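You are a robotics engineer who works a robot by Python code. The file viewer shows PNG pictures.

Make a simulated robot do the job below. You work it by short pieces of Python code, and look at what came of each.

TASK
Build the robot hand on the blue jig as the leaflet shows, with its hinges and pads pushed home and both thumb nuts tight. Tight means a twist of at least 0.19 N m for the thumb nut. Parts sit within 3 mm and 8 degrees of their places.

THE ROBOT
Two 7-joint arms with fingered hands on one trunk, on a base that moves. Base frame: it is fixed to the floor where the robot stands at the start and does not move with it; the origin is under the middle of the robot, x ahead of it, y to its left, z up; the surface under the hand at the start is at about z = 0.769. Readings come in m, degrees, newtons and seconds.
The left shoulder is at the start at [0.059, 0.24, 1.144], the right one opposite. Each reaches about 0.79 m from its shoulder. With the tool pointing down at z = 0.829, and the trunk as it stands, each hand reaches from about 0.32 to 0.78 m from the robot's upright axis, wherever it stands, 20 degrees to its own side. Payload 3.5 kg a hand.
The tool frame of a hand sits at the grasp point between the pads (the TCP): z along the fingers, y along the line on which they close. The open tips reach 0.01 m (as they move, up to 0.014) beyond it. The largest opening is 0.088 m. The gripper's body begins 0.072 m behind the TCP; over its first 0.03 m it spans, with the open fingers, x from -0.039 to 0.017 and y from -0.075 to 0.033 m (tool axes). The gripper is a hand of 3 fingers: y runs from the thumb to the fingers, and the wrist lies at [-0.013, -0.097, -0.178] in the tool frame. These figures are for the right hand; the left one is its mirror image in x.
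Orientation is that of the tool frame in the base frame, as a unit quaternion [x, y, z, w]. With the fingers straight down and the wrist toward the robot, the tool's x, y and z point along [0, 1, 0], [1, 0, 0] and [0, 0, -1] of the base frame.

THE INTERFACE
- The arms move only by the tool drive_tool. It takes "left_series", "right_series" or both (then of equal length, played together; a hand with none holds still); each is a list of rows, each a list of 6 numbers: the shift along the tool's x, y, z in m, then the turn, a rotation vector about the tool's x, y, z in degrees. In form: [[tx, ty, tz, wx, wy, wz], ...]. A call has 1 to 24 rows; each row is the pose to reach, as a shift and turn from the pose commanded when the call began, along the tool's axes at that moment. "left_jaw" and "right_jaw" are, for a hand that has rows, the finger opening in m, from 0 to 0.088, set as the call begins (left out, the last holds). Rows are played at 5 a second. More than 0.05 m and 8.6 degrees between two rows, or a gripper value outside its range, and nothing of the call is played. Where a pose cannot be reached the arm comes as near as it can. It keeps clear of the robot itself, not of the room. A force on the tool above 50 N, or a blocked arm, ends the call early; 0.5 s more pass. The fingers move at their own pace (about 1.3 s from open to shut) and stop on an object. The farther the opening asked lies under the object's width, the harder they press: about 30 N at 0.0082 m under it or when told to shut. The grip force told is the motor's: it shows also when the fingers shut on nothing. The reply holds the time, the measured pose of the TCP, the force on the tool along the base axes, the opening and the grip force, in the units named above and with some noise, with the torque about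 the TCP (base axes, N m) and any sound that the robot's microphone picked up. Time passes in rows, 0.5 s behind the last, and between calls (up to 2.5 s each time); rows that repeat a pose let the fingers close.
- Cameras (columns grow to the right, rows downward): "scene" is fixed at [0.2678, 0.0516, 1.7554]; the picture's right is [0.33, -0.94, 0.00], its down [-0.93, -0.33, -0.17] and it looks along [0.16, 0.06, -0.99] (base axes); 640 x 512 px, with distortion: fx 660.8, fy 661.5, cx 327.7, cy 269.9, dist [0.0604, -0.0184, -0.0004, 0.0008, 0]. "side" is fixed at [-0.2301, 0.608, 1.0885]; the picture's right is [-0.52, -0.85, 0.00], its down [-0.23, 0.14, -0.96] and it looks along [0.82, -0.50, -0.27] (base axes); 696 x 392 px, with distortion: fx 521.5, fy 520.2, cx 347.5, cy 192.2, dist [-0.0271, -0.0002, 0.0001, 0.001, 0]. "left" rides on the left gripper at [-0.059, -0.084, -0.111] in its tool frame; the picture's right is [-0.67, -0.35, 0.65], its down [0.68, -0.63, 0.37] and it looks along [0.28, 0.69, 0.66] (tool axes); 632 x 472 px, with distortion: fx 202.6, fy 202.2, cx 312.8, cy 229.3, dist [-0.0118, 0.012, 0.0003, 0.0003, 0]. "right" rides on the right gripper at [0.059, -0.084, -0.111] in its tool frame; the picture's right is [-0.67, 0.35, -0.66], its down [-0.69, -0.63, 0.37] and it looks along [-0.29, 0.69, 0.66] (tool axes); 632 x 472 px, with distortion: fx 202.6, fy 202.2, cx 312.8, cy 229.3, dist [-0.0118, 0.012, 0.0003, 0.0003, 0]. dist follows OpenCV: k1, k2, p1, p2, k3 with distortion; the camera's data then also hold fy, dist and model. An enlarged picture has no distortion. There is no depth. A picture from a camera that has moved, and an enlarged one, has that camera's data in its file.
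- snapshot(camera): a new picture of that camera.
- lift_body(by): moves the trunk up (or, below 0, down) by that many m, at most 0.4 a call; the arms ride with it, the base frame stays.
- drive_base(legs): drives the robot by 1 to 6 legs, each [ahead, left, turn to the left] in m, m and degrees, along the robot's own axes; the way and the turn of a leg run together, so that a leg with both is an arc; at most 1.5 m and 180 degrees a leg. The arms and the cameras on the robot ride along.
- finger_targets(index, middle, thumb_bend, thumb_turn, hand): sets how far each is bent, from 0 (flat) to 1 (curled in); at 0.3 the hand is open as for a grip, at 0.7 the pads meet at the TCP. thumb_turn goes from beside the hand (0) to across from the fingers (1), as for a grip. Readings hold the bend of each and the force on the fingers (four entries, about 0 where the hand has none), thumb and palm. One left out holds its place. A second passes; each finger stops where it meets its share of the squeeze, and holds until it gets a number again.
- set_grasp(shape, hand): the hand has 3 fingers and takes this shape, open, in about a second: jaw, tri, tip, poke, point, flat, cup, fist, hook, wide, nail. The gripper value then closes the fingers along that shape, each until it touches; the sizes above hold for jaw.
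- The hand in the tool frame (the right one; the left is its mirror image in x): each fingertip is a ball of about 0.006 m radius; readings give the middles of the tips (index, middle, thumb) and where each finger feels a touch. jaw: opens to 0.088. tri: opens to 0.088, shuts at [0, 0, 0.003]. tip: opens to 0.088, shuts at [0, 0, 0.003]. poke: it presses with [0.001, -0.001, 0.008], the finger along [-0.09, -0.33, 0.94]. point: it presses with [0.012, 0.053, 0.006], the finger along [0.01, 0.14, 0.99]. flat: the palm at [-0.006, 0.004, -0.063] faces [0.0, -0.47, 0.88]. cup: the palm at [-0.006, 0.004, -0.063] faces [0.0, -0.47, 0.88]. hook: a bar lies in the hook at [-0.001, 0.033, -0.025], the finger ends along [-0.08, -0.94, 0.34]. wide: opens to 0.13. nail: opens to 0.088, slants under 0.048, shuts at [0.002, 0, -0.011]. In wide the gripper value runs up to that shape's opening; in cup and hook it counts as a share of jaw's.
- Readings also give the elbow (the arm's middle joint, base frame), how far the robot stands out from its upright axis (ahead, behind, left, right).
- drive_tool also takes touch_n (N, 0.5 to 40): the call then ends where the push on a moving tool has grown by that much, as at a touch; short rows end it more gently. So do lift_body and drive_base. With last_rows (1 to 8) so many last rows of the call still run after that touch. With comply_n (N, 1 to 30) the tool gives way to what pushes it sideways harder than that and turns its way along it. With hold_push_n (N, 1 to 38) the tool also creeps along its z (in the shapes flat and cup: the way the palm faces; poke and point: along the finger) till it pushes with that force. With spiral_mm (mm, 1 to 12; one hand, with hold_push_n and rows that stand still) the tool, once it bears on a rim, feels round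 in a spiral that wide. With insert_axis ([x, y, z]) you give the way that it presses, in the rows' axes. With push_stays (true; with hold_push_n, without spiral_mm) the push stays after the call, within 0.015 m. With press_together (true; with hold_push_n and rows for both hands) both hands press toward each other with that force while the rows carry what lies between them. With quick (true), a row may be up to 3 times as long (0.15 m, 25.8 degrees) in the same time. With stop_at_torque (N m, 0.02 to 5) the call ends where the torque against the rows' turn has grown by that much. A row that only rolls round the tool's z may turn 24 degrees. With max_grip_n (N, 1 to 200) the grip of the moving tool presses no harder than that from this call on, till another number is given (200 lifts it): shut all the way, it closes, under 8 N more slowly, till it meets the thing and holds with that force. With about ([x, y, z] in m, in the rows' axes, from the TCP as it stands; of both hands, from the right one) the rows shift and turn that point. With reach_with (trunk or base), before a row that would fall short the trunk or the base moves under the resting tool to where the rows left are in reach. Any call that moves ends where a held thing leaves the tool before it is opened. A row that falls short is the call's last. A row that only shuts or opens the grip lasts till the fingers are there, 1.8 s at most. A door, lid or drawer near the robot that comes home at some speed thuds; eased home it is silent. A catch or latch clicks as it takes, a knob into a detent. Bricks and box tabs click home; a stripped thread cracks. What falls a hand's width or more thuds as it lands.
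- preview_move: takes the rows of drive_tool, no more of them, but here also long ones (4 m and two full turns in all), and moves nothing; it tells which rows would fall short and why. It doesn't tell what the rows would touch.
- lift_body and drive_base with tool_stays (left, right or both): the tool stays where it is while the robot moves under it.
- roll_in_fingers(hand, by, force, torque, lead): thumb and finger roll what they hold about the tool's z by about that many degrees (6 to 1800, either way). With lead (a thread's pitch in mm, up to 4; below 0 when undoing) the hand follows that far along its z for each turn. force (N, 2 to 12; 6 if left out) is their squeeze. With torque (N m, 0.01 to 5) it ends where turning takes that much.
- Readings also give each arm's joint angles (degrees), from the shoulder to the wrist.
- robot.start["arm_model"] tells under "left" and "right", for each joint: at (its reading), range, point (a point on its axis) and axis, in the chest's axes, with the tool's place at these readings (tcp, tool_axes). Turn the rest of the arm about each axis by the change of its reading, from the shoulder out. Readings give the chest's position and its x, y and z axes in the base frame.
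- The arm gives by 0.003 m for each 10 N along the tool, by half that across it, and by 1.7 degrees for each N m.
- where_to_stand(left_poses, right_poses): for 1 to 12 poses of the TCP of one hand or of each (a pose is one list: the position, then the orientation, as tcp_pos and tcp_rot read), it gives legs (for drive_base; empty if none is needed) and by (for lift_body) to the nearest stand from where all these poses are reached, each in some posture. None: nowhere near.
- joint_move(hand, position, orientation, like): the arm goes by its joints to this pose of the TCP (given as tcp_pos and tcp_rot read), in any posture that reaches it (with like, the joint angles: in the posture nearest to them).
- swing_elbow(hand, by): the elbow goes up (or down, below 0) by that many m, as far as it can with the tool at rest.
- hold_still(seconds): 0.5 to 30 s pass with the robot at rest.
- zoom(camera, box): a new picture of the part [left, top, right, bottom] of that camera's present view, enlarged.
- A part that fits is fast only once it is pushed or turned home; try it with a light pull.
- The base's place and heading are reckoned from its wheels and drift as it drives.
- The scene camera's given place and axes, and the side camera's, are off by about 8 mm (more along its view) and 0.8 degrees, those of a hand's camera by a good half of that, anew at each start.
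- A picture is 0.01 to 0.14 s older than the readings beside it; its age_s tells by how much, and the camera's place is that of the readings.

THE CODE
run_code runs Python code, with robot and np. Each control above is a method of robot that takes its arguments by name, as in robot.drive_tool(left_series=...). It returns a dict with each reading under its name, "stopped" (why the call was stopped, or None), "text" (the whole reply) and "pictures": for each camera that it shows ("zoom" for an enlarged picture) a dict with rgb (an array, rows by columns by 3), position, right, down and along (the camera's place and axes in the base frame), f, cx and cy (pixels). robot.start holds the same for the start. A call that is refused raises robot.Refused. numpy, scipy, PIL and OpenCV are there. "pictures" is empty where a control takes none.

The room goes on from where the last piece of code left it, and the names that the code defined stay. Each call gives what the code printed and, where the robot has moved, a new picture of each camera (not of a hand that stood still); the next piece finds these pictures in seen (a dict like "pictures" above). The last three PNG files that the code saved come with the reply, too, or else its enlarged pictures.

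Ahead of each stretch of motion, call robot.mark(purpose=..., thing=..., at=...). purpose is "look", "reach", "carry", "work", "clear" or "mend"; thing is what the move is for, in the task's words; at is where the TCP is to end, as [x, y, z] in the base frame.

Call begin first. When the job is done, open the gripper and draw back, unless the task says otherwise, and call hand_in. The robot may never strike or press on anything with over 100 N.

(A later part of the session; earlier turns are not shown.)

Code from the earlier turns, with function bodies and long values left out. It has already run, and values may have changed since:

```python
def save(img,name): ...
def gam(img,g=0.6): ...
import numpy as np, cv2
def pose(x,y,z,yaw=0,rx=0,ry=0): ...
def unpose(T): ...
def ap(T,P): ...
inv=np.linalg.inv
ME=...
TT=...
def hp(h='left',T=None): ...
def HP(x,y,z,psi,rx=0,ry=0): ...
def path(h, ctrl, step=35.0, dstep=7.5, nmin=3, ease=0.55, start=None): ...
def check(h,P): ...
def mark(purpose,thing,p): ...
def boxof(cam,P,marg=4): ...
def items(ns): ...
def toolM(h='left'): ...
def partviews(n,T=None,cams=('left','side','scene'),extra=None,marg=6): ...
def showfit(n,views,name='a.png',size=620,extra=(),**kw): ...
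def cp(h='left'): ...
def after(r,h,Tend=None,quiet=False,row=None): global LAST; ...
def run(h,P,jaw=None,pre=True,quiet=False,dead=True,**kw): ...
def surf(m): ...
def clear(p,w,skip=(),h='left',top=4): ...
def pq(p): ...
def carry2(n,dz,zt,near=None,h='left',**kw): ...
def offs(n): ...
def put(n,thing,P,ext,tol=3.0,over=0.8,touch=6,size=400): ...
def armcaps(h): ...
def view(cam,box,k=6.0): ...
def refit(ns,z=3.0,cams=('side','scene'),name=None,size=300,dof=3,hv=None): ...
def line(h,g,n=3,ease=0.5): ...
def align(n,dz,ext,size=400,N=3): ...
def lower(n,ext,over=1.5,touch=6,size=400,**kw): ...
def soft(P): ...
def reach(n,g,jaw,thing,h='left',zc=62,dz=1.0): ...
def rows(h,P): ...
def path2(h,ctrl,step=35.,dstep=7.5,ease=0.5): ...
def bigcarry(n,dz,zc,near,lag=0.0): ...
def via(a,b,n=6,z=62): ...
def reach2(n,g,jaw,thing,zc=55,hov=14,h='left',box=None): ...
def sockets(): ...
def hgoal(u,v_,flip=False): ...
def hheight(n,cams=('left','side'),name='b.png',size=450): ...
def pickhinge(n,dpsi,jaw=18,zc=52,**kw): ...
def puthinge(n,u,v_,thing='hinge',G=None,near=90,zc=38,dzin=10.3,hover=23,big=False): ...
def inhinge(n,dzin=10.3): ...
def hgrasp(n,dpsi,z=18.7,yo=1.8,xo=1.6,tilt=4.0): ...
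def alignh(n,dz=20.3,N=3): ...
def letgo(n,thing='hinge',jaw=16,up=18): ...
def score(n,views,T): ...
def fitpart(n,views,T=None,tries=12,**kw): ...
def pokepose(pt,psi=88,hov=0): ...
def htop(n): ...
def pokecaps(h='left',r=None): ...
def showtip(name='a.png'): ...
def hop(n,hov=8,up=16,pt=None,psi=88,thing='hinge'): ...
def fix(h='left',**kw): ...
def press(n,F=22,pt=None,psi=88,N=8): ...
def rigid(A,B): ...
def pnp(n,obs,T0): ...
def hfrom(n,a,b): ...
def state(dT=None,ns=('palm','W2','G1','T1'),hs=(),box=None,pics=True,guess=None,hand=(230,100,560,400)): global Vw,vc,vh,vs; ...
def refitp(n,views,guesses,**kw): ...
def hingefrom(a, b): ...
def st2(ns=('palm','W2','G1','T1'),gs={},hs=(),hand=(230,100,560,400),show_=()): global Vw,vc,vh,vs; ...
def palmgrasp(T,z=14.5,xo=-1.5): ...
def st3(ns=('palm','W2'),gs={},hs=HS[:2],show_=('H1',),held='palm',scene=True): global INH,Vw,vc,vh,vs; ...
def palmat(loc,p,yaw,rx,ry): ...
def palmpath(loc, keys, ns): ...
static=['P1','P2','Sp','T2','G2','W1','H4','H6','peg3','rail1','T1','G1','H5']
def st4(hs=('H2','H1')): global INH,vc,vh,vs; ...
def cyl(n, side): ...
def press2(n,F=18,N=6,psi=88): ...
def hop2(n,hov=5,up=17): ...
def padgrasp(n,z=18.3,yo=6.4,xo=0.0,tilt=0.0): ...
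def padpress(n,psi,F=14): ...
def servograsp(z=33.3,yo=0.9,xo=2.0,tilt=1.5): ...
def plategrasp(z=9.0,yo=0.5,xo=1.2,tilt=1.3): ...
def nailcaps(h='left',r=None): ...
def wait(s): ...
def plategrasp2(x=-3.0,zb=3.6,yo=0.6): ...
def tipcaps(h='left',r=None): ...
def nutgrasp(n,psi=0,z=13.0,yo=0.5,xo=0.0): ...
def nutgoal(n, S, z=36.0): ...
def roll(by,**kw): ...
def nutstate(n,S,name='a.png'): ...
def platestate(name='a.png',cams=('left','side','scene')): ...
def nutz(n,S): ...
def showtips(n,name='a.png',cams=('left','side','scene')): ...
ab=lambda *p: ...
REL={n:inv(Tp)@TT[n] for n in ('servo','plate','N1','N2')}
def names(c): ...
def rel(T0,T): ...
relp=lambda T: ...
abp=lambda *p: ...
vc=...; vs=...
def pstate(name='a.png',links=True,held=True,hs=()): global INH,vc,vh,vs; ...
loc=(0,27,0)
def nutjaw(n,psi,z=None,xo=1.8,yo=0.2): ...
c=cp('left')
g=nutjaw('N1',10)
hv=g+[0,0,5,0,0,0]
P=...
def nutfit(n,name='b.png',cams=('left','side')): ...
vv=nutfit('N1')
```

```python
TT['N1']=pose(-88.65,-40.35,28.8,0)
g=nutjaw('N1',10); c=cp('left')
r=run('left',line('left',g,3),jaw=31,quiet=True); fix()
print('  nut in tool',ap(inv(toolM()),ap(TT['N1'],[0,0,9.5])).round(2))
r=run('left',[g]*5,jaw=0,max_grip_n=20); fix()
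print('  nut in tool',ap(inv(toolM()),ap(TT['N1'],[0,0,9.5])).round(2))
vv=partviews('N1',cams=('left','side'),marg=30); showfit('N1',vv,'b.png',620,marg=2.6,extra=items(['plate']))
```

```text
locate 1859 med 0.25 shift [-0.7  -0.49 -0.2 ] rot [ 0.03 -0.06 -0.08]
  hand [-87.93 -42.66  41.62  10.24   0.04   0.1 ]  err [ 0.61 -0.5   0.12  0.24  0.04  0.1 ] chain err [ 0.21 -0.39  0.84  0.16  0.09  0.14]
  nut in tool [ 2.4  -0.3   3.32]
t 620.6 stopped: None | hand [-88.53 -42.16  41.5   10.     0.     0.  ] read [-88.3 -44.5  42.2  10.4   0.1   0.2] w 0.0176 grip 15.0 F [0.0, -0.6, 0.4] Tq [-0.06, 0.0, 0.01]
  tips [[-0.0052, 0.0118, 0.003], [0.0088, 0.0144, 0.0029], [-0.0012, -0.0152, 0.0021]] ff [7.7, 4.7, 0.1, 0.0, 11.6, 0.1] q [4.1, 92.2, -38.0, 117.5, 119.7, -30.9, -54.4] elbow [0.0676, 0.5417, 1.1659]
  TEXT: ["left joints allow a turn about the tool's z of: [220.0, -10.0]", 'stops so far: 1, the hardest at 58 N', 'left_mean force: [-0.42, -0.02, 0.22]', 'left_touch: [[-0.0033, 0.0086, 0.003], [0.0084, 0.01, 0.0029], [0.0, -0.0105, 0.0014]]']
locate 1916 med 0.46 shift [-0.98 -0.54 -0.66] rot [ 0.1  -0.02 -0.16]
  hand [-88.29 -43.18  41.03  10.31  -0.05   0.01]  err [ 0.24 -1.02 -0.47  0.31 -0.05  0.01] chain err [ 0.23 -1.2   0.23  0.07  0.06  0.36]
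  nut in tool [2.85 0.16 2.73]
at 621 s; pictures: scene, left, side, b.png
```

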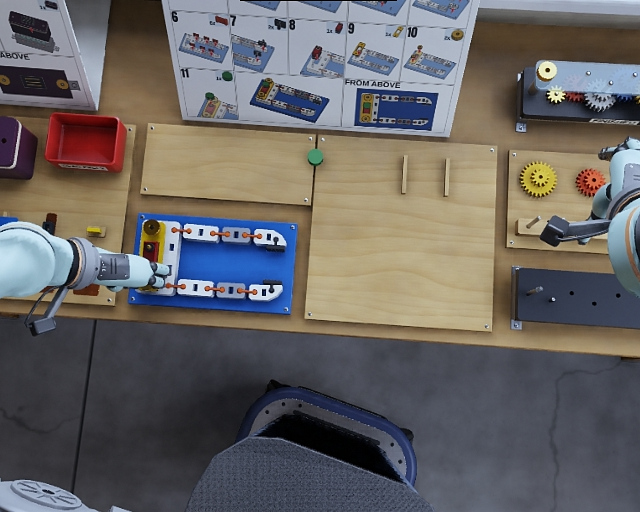

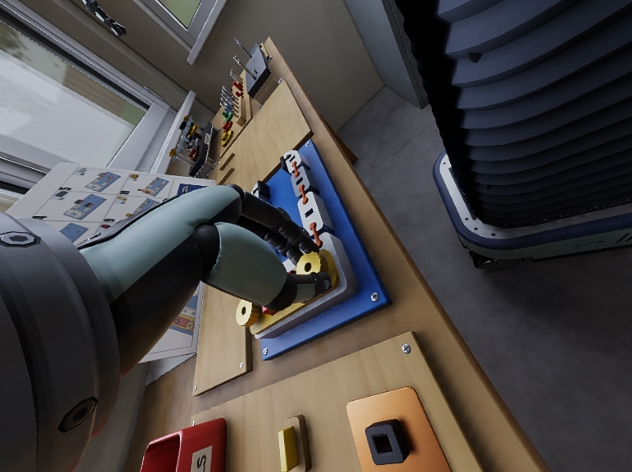

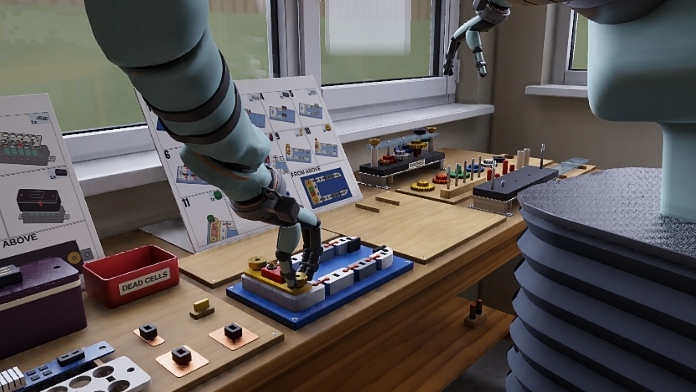

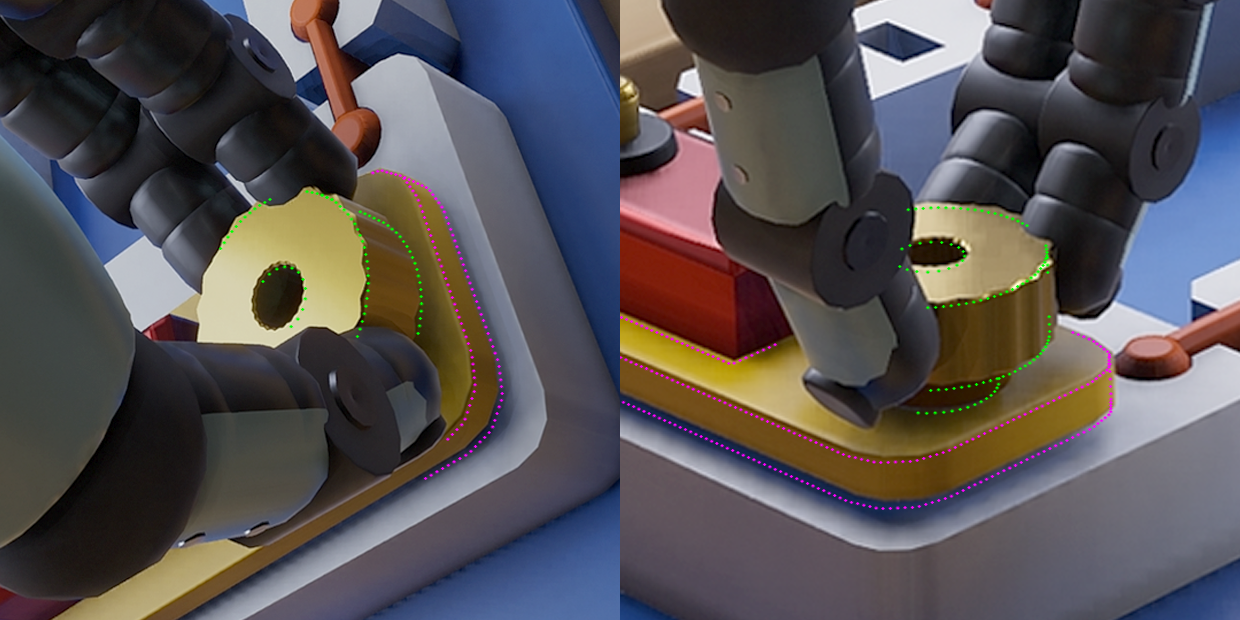

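```python
def turnrows(n,ang,step=4.,dz=-0.8):
    c=cp('left'); T0=HP(*c); ctr=ap(T0,ap(inv(toolM()),ap(TT[n],[0,0,9.5]))); N=int(np.ceil(abs(ang)/step)); P=[]
    for i in range(1,N+1):
        a=-ang*i/N; T=pose(ctr[0],ctr[1],dz*min(1,i/3))@pose(0,0,0,a)@pose(-ctr[0],-ctr[1],0)@T0; P.append(hp(T=T))
    return P
def rawrows(P):
    T0=HP(*cp('left')); return [rel(T0,HP(*p)) for p in P]
def twist(n,ang,tq=0.23,step=4.,dz=-0.8):
    P=turnrows(n,ang,step,dz); rw=rawrows(P); mark('work','thumb nut',P[-1])
    r=robot.drive_tool(left_series=rw,stop_at_torque=tq); after(r,'left',HP(*P[-1]),False,rw[-1]); return r
r=twist('N1',48)
fix(); vv=nutfit('N1')
vv=partviews('palm',marg=10); refitp('palm',vv,[unpose(TT['palm'])],rngs=(5,3,2))
```

```text
t 623.4 stopped: None | hand [-90.59 -42.2   40.37 -37.78  -0.02   0.03] read [-90.6 -44.8  40.3 -38.   -0.1  -0.1] w 0.0147 grip 19.9 F [-3.5, 1.9, 2.0] Tq [0.03, -0.01, 0.08]
  tips [[-0.0068, 0.0109, 0.0032], [0.0107, 0.0124, 0.0027], [-0.0013, -0.0138, 0.0024]] ff [10.2, 7.5, 0.1, 0.0, 20.0, 0.1] q [18.9, 80.5, -40.0, 104.6, 136.0, -79.6, -78.2] elbow [0.1111, 0.5303, 1.1136]
  TEXT: ["left joints allow a turn about the tool's z of: [170.0, -60.0]", 'stops so far: 1, the hardest at 58 N', 'left_touch: [[-0.005, 0.0094, 0.003], [0.009, 0.01, 0.0026], [0.0003, -0.0106, 0.0023]]']
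locate 1459 med 0.48 shift [-2.26  0.08  0.35] rot [-0.13 -0.51 -0.67]
  hand [-91.89 -42.06  41.33 -37.29  -0.38  -0.5 ]  err [-1.3   0.13  0.96  0.5  -0.36 -0.53] chain err [-1.2  -0.61  1.31 -0.29 -0.48  0.72]
N1 [-88.84 -40.07  29.09   0.63  -0.25   0.22] [0.59 0.73]
  nut in tool [3.49 1.19 2.76]
palm [-88.09   0.59   2.72 -90.56  -0.42   0.05] [0.67 0.46 0.86]
at 623 s; pictures: scene, left, side, b.png
```

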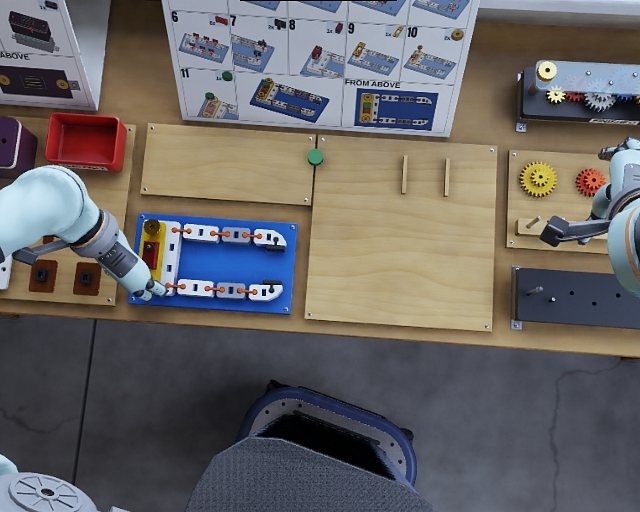

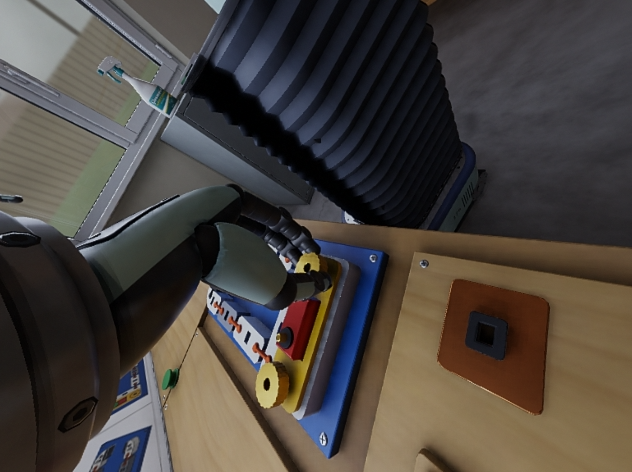

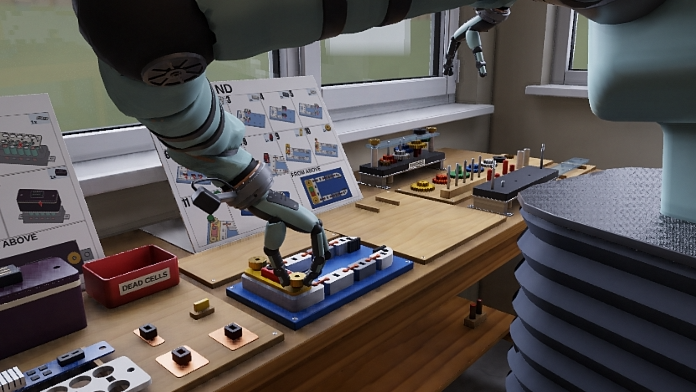

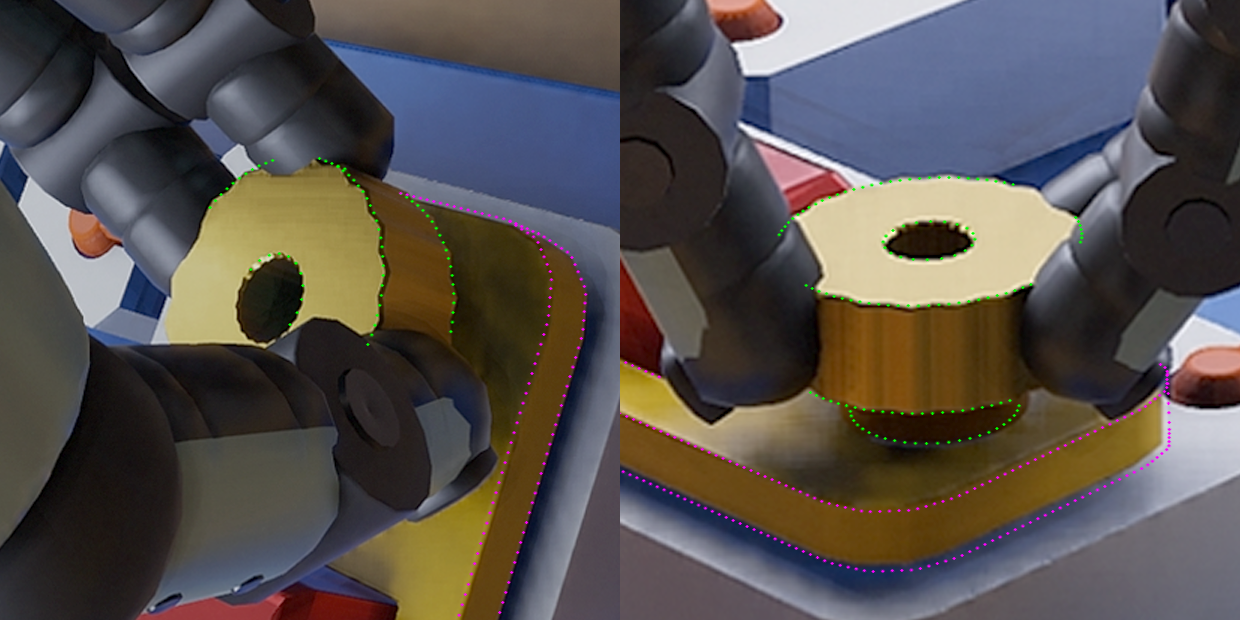

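```python
NS=static+['W2','G1','H3','G2','T1','peg2']
NS=list(dict.fromkeys(NS))
def base_state(show=False):
    # palm and plate from the fixed cameras, then the hand from them
    global vs,vc
    A2=[[x,y,z] for x in (-118,-45) for y in (-62,62) for z in (0,48)]
    vs=view('side',boxof('side',A2,3)); vc=view('scene',boxof('scene',A2,3))
    p=unpose(TT['palm']); refitp('palm',[vs,vc],[p],rngs=(6,3,2))
    for n in ('servo','N1','N2'): TT[n]=TT['palm']@REL[n]
    p=unpose(TT['plate']); refitp('plate',[vs,vc],[p],rngs=(6,3,2))
    fix(ns=NS+['palm','plate','servo'])
def stroke(n,psi0,ang,tq=0.23,F=20,step=4.):
    c=cp('left'); c[2]=hp('left')[2]*0.5+c[2]*0.5; g=nutjaw(n,psi0,xo=2.0); N=int(np.ceil((psi0-c[3])/7.5))
    P=[c]+[nutjaw(n,a,xo=2.0) for a in np.linspace(c[3],psi0,N+1)[1:]]
    mark('work','thumb nut',g)
    r=run('left',P,jaw=32,quiet=True); fix(ns=NS+['palm','plate','servo'])
    q=ap(inv(toolM()),ap(TT[n],[0,0,9.5])); print('  nut in tool',q.round(2),'ff',r['left_finger forces'])
    if r['stopped'] or np.linalg.norm(q-[2,0.2,3.2])>2.2: return None
    r=run('left',[g]*3,jaw=0,max_grip_n=F,quiet=True); fix(ns=NS+['palm','plate','servo'])
    print('  grip',r['left_grip_force'],'F',r['left_wrist_force'],'Tq',r['left_wrist_torque'],'nut in tool',ap(inv(toolM()),ap(TT[n],[0,0,9.5])).round(2))
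    return twist(n,ang,tq,step)
base_state(); print(unpose(TT['N1']).round(2))
r=stroke('N1',10,48)
base_state(); vv=nutfit('N1')
```

```text
palm [-88.     0.67   3.22 -90.65   0.02   0.28] [0.88 0.91]
plate [-88.15   0.22  23.9  -90.09  -0.32  -0.98] [0.7  0.82]
locate 1223 med 0.19 shift [-0.95 -0.05  0.16] rot [-0.44 -0.24 -0.38]
  hand [-91.14 -41.59  40.6  -37.37   0.02  -0.2 ]  err [-0.55  0.61  0.23  0.41  0.04 -0.24] chain err [-0.45 -0.13  0.57  0.12 -0.19  0.63]
[-88.26 -39.48  28.83   0.67   0.02   0.25]
locate 1446 med 0.38 shift [-1.65  0.33 -0.54] rot [ 0.17 -0.09  0.08]
  hand [-88.1  -41.83  40.51   9.71   0.1    0.1 ]  err [ 0.   -0.35 -1.02 -0.29  0.1   0.1 ] chain err [-0.11 -0.49 -0.81  0.14  0.06 -0.09]
  nut in tool [2.34 0.29 2.19] ff [0.0, 0.1, 0.1, 0.1, 0.0, 0.0]
locate 1551 med 0.27 shift [-1.16  0.21  0.02] rot [ 0.07 -0.08  0.01]
  hand [-87.88 -41.66  41.17   9.69   0.08   0.14]  err [ 0.23 -0.18 -0.36 -0.31  0.08  0.14] chain err [ 0.13 -0.51 -0.77  0.18  0.16 -0.3 ]
  grip 14.0 F [-0.9, 0.3, -0.6] Tq [0.0, 0.0, 0.02] nut in tool [2.2  0.04 2.84]
t 631.5 stopped: None | hand [-89.68 -41.14  40.48 -38.22   0.11   0.02] read [-90.8 -43.   42.1 -38.   -0.3  -0.3] w 0.0138 grip 19.9 F [-2.3, -1.6, 0.4] Tq [-0.02, 0.04, 0.07]
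  tips [[-0.0068, 0.0105, 0.0031], [0.0094, 0.012, 0.0026], [-0.0007, -0.0148, 0.0025]] ff [11.3, 11.0, 0.1, 0.0, 19.1, 0.0] q [18.0, 79.7, -38.5, 104.3, 135.9, -80.9, -77.5] elbow [0.1098, 0.5271, 1.1111]
  TEXT: ["left joints allow a turn about the tool's z of: [170.0, -60.0]", 'stops so far: 1, the hardest at 58 N', 'left_touch: [[-0.0056, 0.008, 0.0029], [0.0081, 0.0092, 0.0025], [-0.0001, -0.012, 0.002]]']
palm [-88.06   0.8    3.21 -90.94  -0.09   0.05] [0.88 0.92]
plate [-88.56   0.43  23.77 -90.6   -0.38  -0.67] [0.73 0.8 ]
locate 1197 med 0.21 shift [-0.88 -1.42 -0.5 ] rot [-0.74 -0.43 -0.66]
  hand [-90.36 -41.26  40.8  -36.94  -0.14  -0.32]  err [-0.68 -0.12  0.33  1.28 -0.26 -0.34] chain err [-0.63 -0.51 -0.23 -0.13 -0.24  1.1 ]
N1 [-88.98 -39.38  28.8    0.91  -0.14   0.28] [0.57 0.8 ]
  nut in tool [ 2.38 -0.02  2.51]
at 631 s; pictures: scene, side, b.png
```

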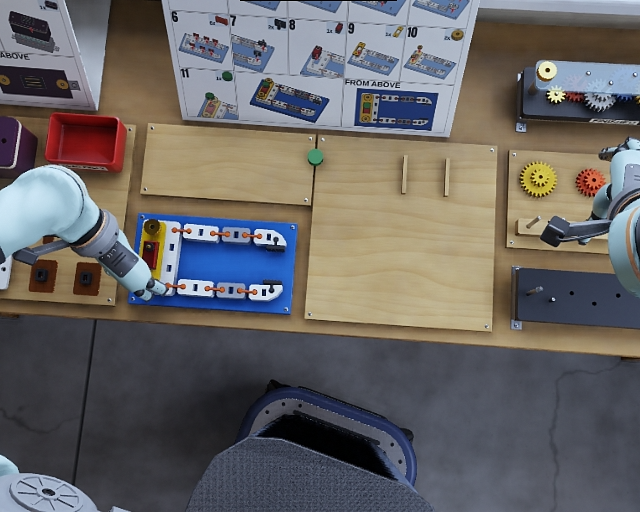

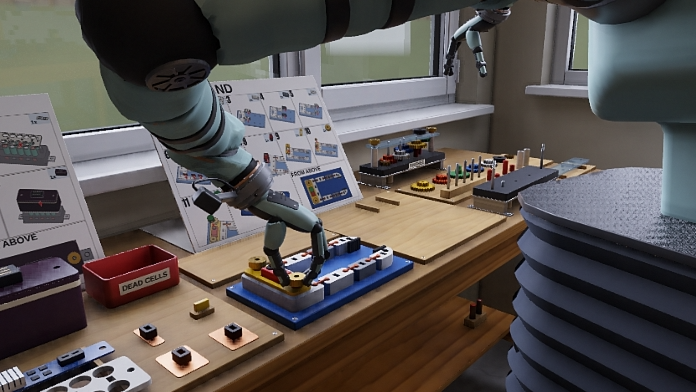

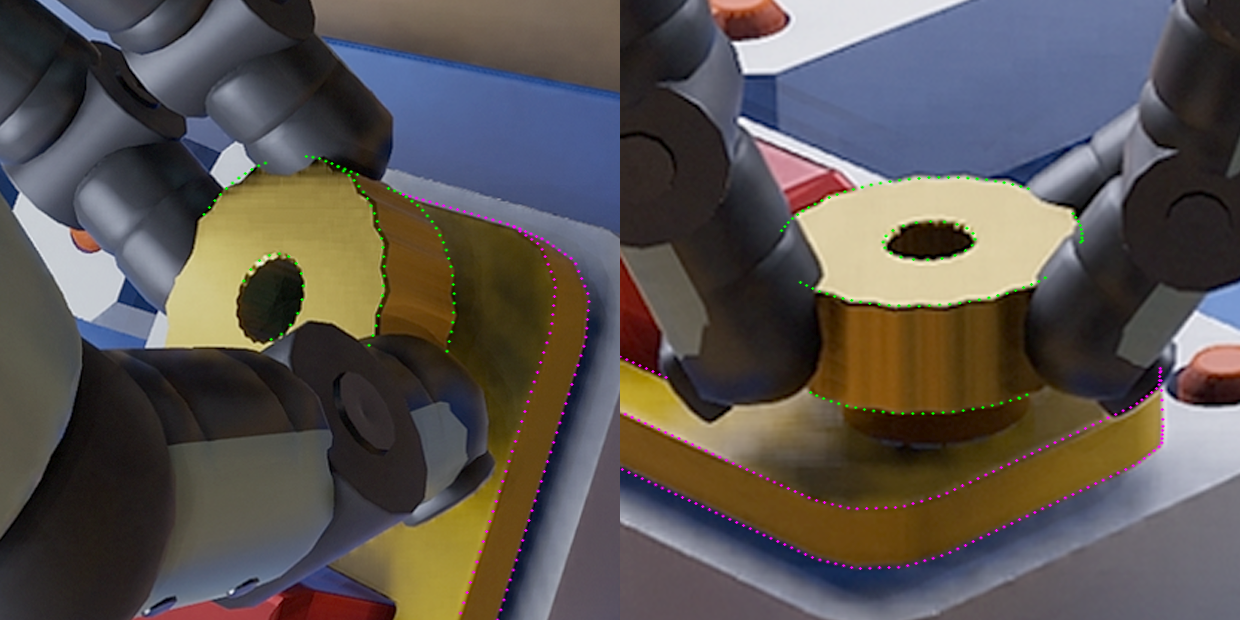

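```python
for n in ('N1','N2'): print(n,unpose(TT[n]).round(2))
print(ME['plate'].V.min(0),ME['plate'].V.max(0))
print([ap(TT['plate'],[x,y,0])[2].round(2) for x,y in ((40,0),(27,0),(-27,0),(-40,0),(0,15),(0,-15))])
w=view('side',boxof('side',np.array([[x,y,z] for x in (-108,-70) for y in (-56,56) for z in (18,46)],float),2),6)
save(cv2.resize(gam(w['rgb'],0.7),None,fx=2.4,fy=2.4,interpolation=cv2.INTER_CUBIC),'a.png')
w=view('left',boxof('left',np.array([[x,y,z] for x in (-108,-70) for y in (-20,56) for z in (18,46)],float),2),6)
save(cv2.resize(gam(w['rgb'],0.7),None,fx=1.2,fy=1.2,interpolation=cv2.INTER_CUBIC),'b.png')
vv=partviews('N2',cams=('left','side','scene'),marg=10); refitp('N2',vv,[(-87.5,40.7,z,0) for z in (27.6,28.3,29)],rngs=(6,4,2.5,2),step=0.5,prior=(2.,50.))
```

```text
N1 [-88.98 -39.38  28.8    0.91  -0.14   0.28]
N2 [-87.36  40.79  28.15  -0.17  -0.08  -0.37]
[-52.   -16.95   0.  ] [52.   16.95  5.  ]
[np.float64(24.04), np.float64(23.95), np.float64(23.6), np.float64(23.51), np.float64(23.95), np.float64(23.6)]
N2 [-87.45  40.7   28.33  -2.42  -0.38  -0.11] [0.5  0.67 0.68]
at 631 s; pictures: a.png, b.png
```

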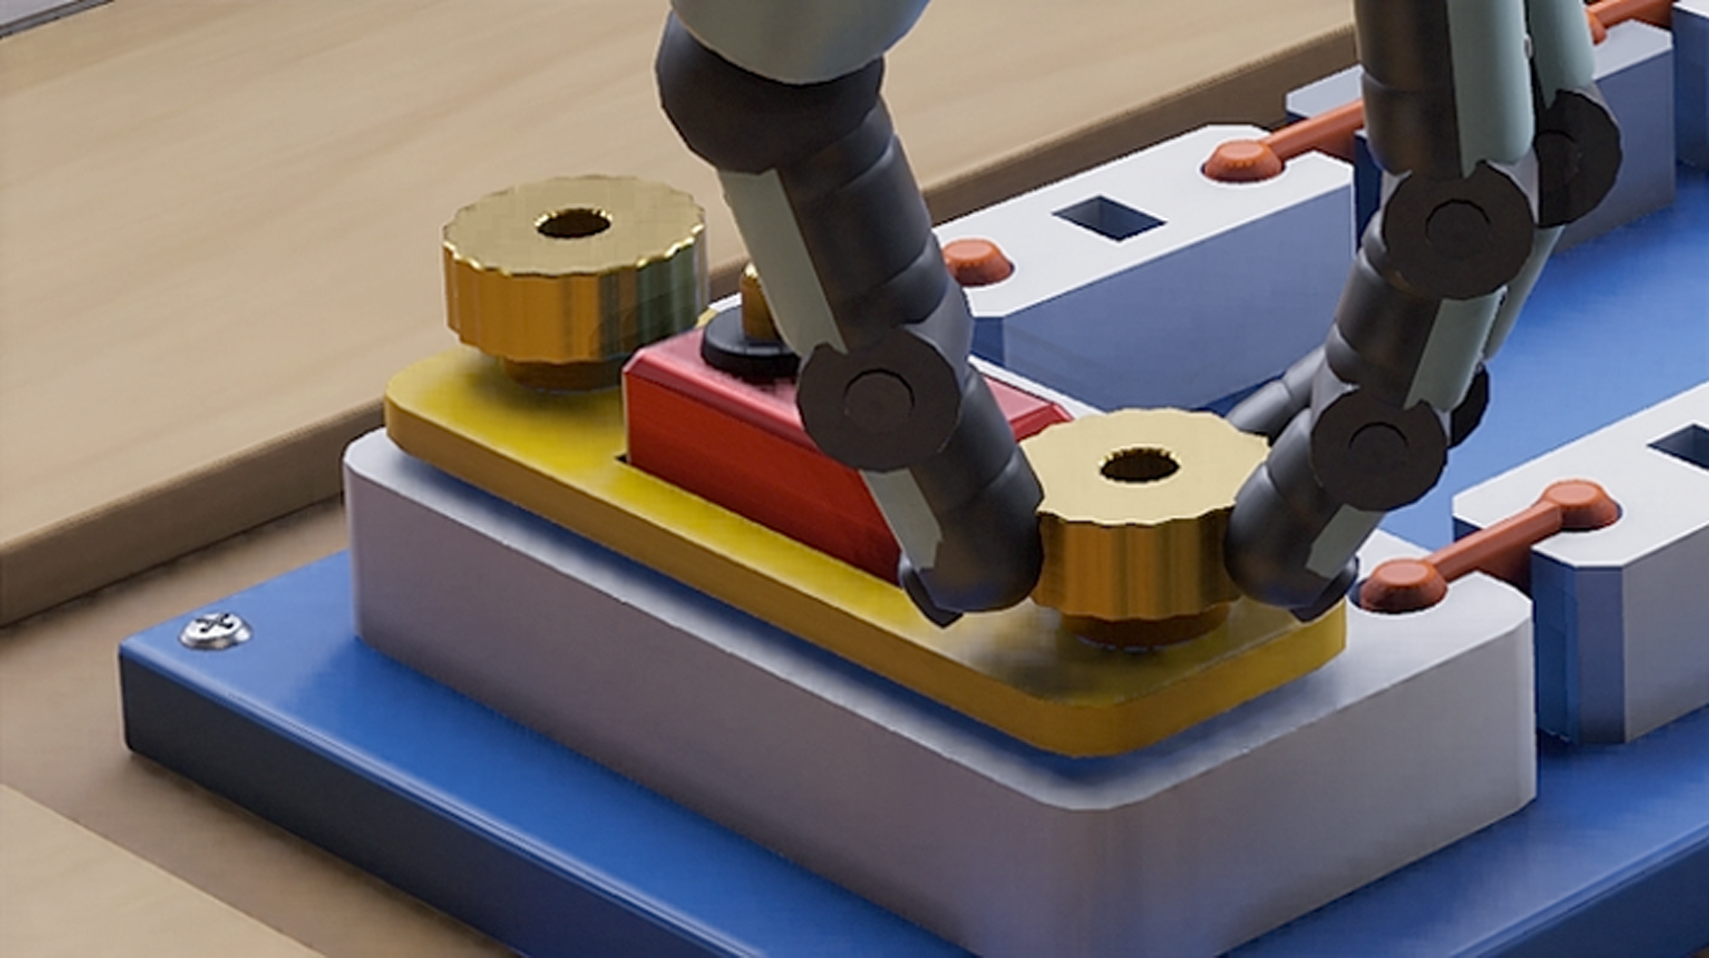

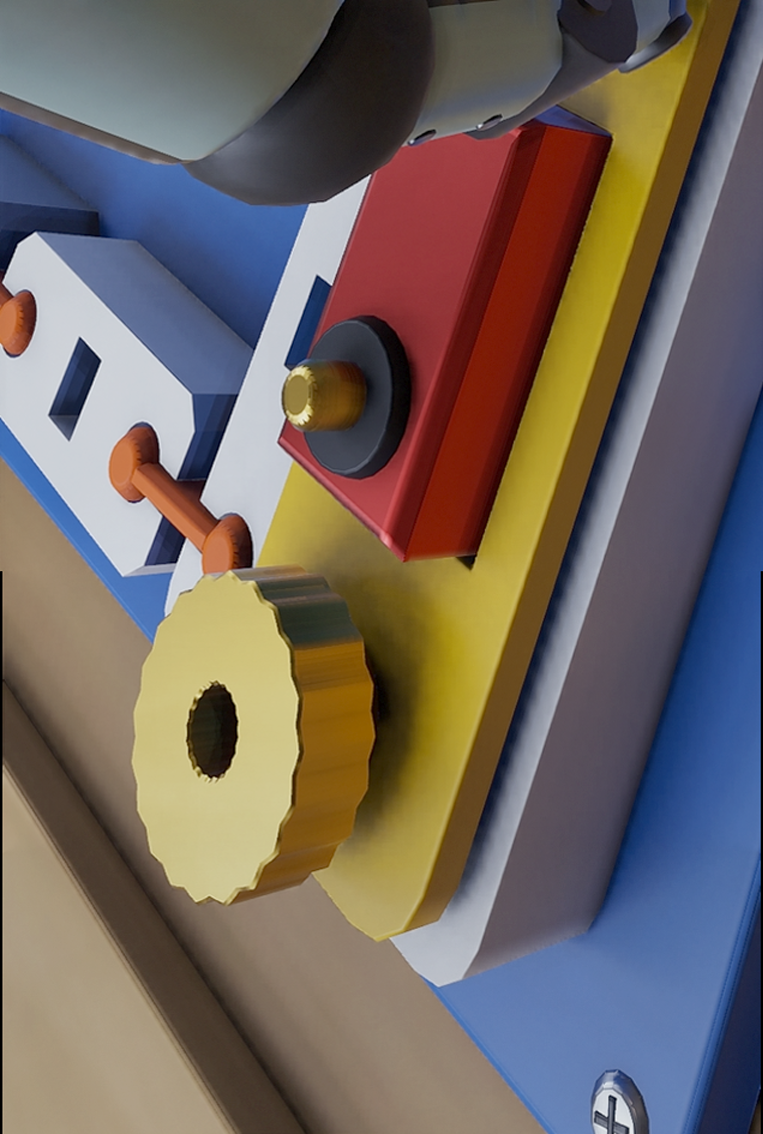

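```python
for i in range(3):
    r=stroke('N1',10,48)
    if r is None: break
    base_state(); vv=nutfit('N1')
    p=unpose(TT['palm'])
    if r['stopped'] or r['left_wrist_torque'][2]>0.15 or abs(p[5])>1 or abs(p[4])>1 or unpose(TT['plate'])[4]>0.7: break
```

```text
locate 1435 med 0.32 shift [-1.83  1.08  0.09] rot [0.38 0.32 0.55]
  hand [-88.84 -40.72  41.81   8.94  -0.25   0.24]  err [-0.    0.66  0.31 -1.06 -0.25  0.24] chain err [-0.19  0.46  0.16 -0.27  0.18 -0.78]
  nut in tool [1.38 0.13 3.51] ff [0.1, 0.1, 0.1, 0.1, 0.1, 0.0]
locate 1563 med 0.31 shift [-0.6   0.67 -0.17] rot [0.02 0.11 0.05]
  hand [-88.85 -41.71  41.19  10.15   0.22   0.12]  err [-0.02 -0.32 -0.3   0.15  0.22  0.12] chain err [-0.17 -0.11 -0.26  0.05  0.21 -0.23]
  grip 3.7 F [-0.2, -1.0, 0.1] Tq [0.0, 0.01, -0.01] nut in tool [2.32 0.34 2.91]
t 638.1 stopped: None | hand [-90.62 -40.89  40.49 -37.9    0.16  -0.05] read [-90.4 -43.9  40.6 -37.7  -0.1  -0.2] w 0.0124 grip 20.0 F [0.5, -0.9, 1.1] Tq [-0.07, -0.02, 0.14]
  tips [[-0.0049, 0.0117, 0.0033], [0.009, 0.0122, 0.0033], [-0.0023, -0.014, 0.0022]] ff [10.4, 11.4, 0.0, 0.0, 20.7, 0.1] q [17.4, 79.8, -38.1, 104.4, 135.7, -80.4, -77.5] elbow [0.1094, 0.5304, 1.1064]
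  TEXT: ["left joints allow a turn about the tool's z of: [170.0, -60.0]", 'stops so far: 1, the hardest at 58 N', 'left_touch: [[-0.0043, 0.0095, 0.0028], [0.0084, 0.0092, 0.0035], [-0.001, -0.0107, 0.002]]']
palm [-88.06   0.78   3.2  -90.93   0.03   0.03] [0.88 0.93]
plate [-88.67   0.37  23.74 -90.77  -0.21  -0.71] [0.71 0.83]
locate 1215 med 0.23 shift [-1.28 -0.63  0.02] rot [-0.3  -0.2  -0.16]
  hand [-90.79 -41.25  40.78 -37.26   0.01  -0.38]  err [-0.17 -0.36  0.29  0.63 -0.16 -0.32] chain err [-0.32 -0.36  0.16 -0.18 -0.17  0.38]
N1 [-88.95 -39.41  28.59  -0.59  -0.03   0.24] [0.54 0.81]
  nut in tool [2.6  0.37 2.7 ]
locate 1457 med 0.25 shift [-2.21  1.03 -0.5 ] rot [0.55 0.12 0.5 ]
  hand [-89.5  -41.46  41.68   8.95   0.03  -0.25]  err [-0.7  -0.04  0.39 -1.05  0.03 -0.25] chain err [-0.82 -0.14  0.41 -0.02 -0.28 -0.98]
  nut in tool [1.93 0.89 3.59] ff [0.0, 0.0, 0.0, 0.0, 0.1, 0.0]
locate 1621 med 0.27 shift [-0.84 -0.26 -0.66] rot [-0.01 -0.16  0.17]
  hand [-88.75 -41.53  41.23  10.19   0.01   0.21]  err [ 0.05 -0.12 -0.06  0.19  0.01  0.21] chain err [-0.47 -0.23  0.2  -0.01  0.04 -0.37]
  grip 17.3 F [-0.2, -0.2, -0.3] Tq [-0.03, 0.01, 0.02] nut in tool [2.12 0.23 3.15]
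t 645.2 stopped: None | hand [-90.4  -40.91  40.45 -37.87   0.12   0.09] read [-90.3 -43.9  40.7 -37.   -0.2   0.1] w 0.0157 grip 19.7 F [-4.4, 1.0, 2.5] Tq [0.01, 0.02, 0.16]
  tips [[-0.0051, 0.0126, 0.0028], [0.0101, 0.0126, 0.0028], [-0.0011, -0.0145, 0.0017]] ff [11.6, 8.3, 0.1, 0.0, 20.6, 0.0] q [17.5, 80.3, -37.7, 104.9, 135.8, -80.4, -76.5] elbow [0.1104, 0.5291, 1.1084]
  TEXT: ["left joints allow a turn about the tool's z of: [170.0, -60.0]", 'stops so far: 1, the hardest at 58 N', 'left_touch: [[-0.0046, 0.0101, 0.0026], [0.0074, 0.0099, 0.0028], [0.0003, -0.0105, 0.0023]]']
palm [-88.06   0.79   3.24 -90.91   0.05   0.31] [0.87 0.92]
plate [-88.61   0.37  23.79 -90.82  -0.16  -0.51] [0.7  0.83]
locate 1188 med 0.24 shift [-1.12 -0.24 -0.31] rot [-0.39 -0.22 -0.21]
  hand [-91.06 -40.88  40.26 -36.55  -0.11   0.01]  err [-0.66  0.03 -0.19  1.32 -0.22 -0.08] chain err [-1.09 -0.14  0.01 -0.24 -0.11  0.93]
N1 [-88.78 -39.44  28.56  -2.52  -0.06   0.45] [0.53 0.84]
  nut in tool [2.57 1.03 2.2 ]
at 645 s; pictures: scene, side, b.png
```

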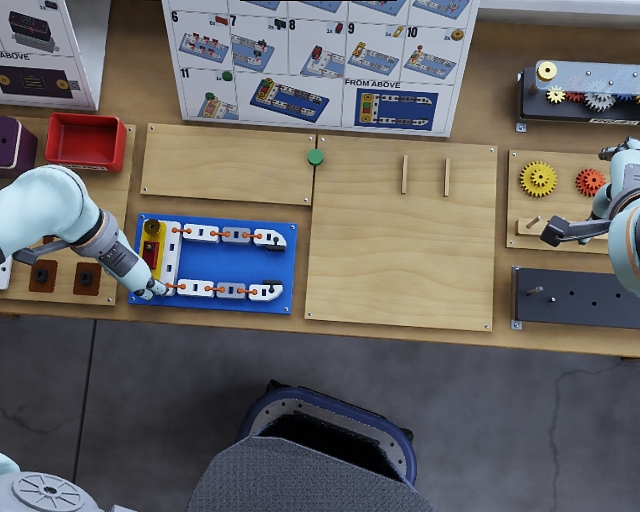

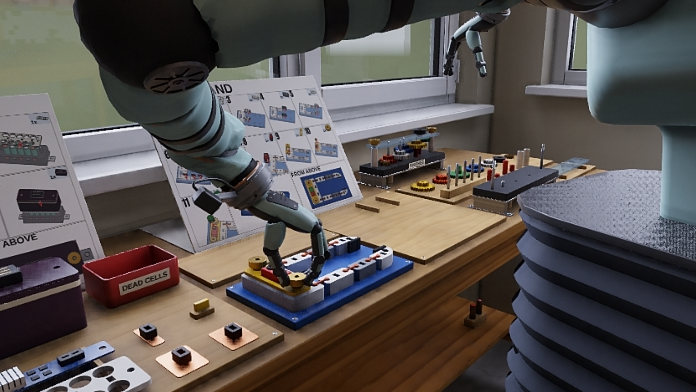

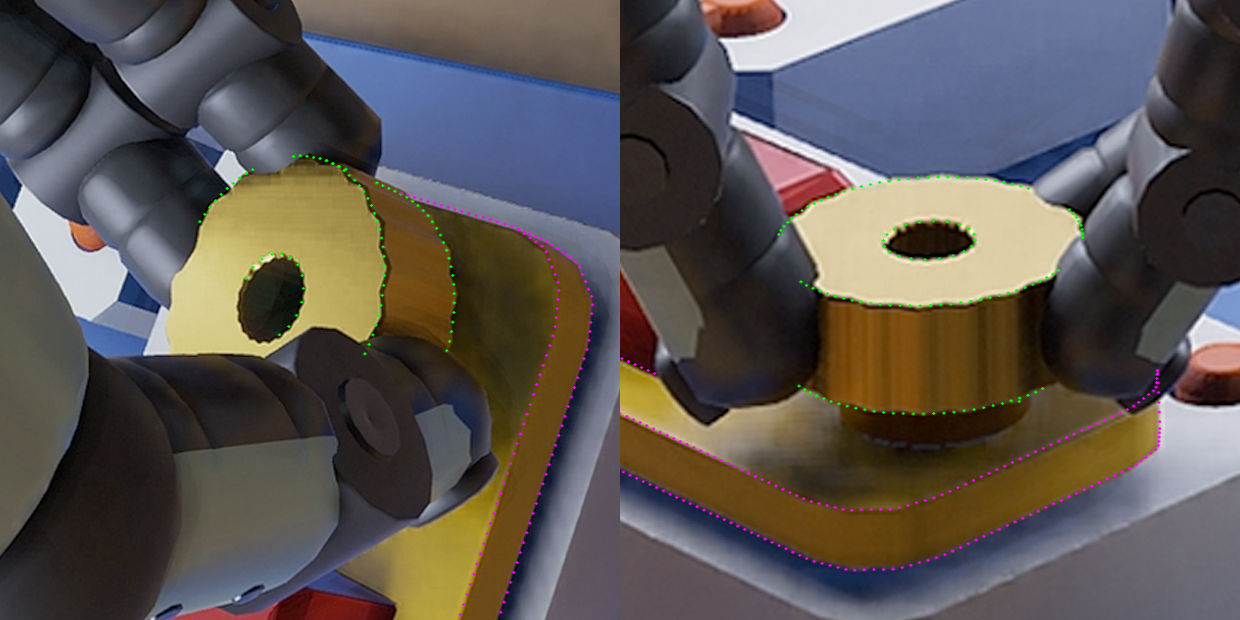

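```python
for i in range(3):
    r=stroke('N1',10,48,tq=0.27,F=25)
    if r is None: break
    base_state(); vv=nutfit('N1')
    p=unpose(TT['palm'])
    if r['stopped'] or r['left_wrist_torque'][2]>0.225 or abs(p[5])>1 or abs(p[4])>1 or unpose(TT['plate'])[4]>0.9: break
```

```text
locate 1426 med 0.25 shift [-1.96  1.88  0.48] rot [0.54 0.27 0.45]
  hand [-88.59 -41.26  41.29   9.13   0.07   0.07]  err [ 0.04  0.19  0.02 -0.87  0.07  0.07] chain err [-0.34  0.13  0.05 -0.01  0.03 -0.66]
  nut in tool [1.82 0.17 3.23] ff [0.0, 0.1, 0.1, 0.0, 0.0, 0.0]
locate 1627 med 0.26 shift [-0.77 -0.23 -0.74] rot [-0.09 -0.1   0.07]
  hand [-88.6  -42.19  40.88  10.38   0.31   0.03]  err [ 0.03 -0.74 -0.38  0.38  0.31  0.03] chain err [-0.29 -0.68 -0.34  0.28  0.04  0.04]
  grip 8.6 F [0.5, -1.6, 0.2] Tq [0.01, 0.0, 0.01] nut in tool [2.71 0.39 2.83]
t 652.6 stopped: stopped in row 12 (left hand): the held thing left the tool; the commanded pose is now the measured one | hand [-84.31 -46.43  38.48 -31.49  -0.49  -0.44] read [-84.1 -48.9  39.1 -31.5  -0.7  -0.3] w 0.005 grip 24.8 F [-2.3, -10.1, 0.7] Tq [-0.02, 0.0, -0.02]
  tips [[-0.0051, 0.0053, 0.0011], [0.0089, 0.0056, 0.0019], [-0.0102, 0.0096, -0.0061]] ff [0.0, 6.6, 0.1, 0.1, 0.0, 0.1] q [13.9, 80.4, -35.1, 106.6, 134.4, -75.8, -74.0] elbow [0.0953, 0.5323, 1.1068]
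  TEXT: ["left joints allow a turn about the tool's z of: [170.0, -50.0]", 'stops so far: 1, the hardest at 58 N', 'stopped in row 12 (left hand): the held thing left the tool; the commanded pose is now the measured one', 'left_touch: [-, [0.0066, 0.0024, 0.0015], -]']
palm [-88.05   0.86   3.27 -91.07  -0.06  -0.57] [0.9  0.93]
plate [-88.83   0.42  23.86 -90.98  -0.23  -1.73] [0.72 0.86]
locate 1267 med 0.24 shift [-1.5   0.61  0.08] rot [-0.08 -0.09  0.06]
  hand [-84.71 -45.99  39.17 -31.46  -0.58  -0.53]  err [-0.4   0.45  0.69  0.03 -0.1  -0.08] chain err [-0.4   0.45  0.69 -0.1  -0.08  0.03]
N1 [-89.55 -39.02  28.55   3.98   0.16   0.42] [0.5  0.77]
  nut in tool [ 3.44 -7.7   1.  ]
at 653 s; pictures: scene, left, side, b.png
```

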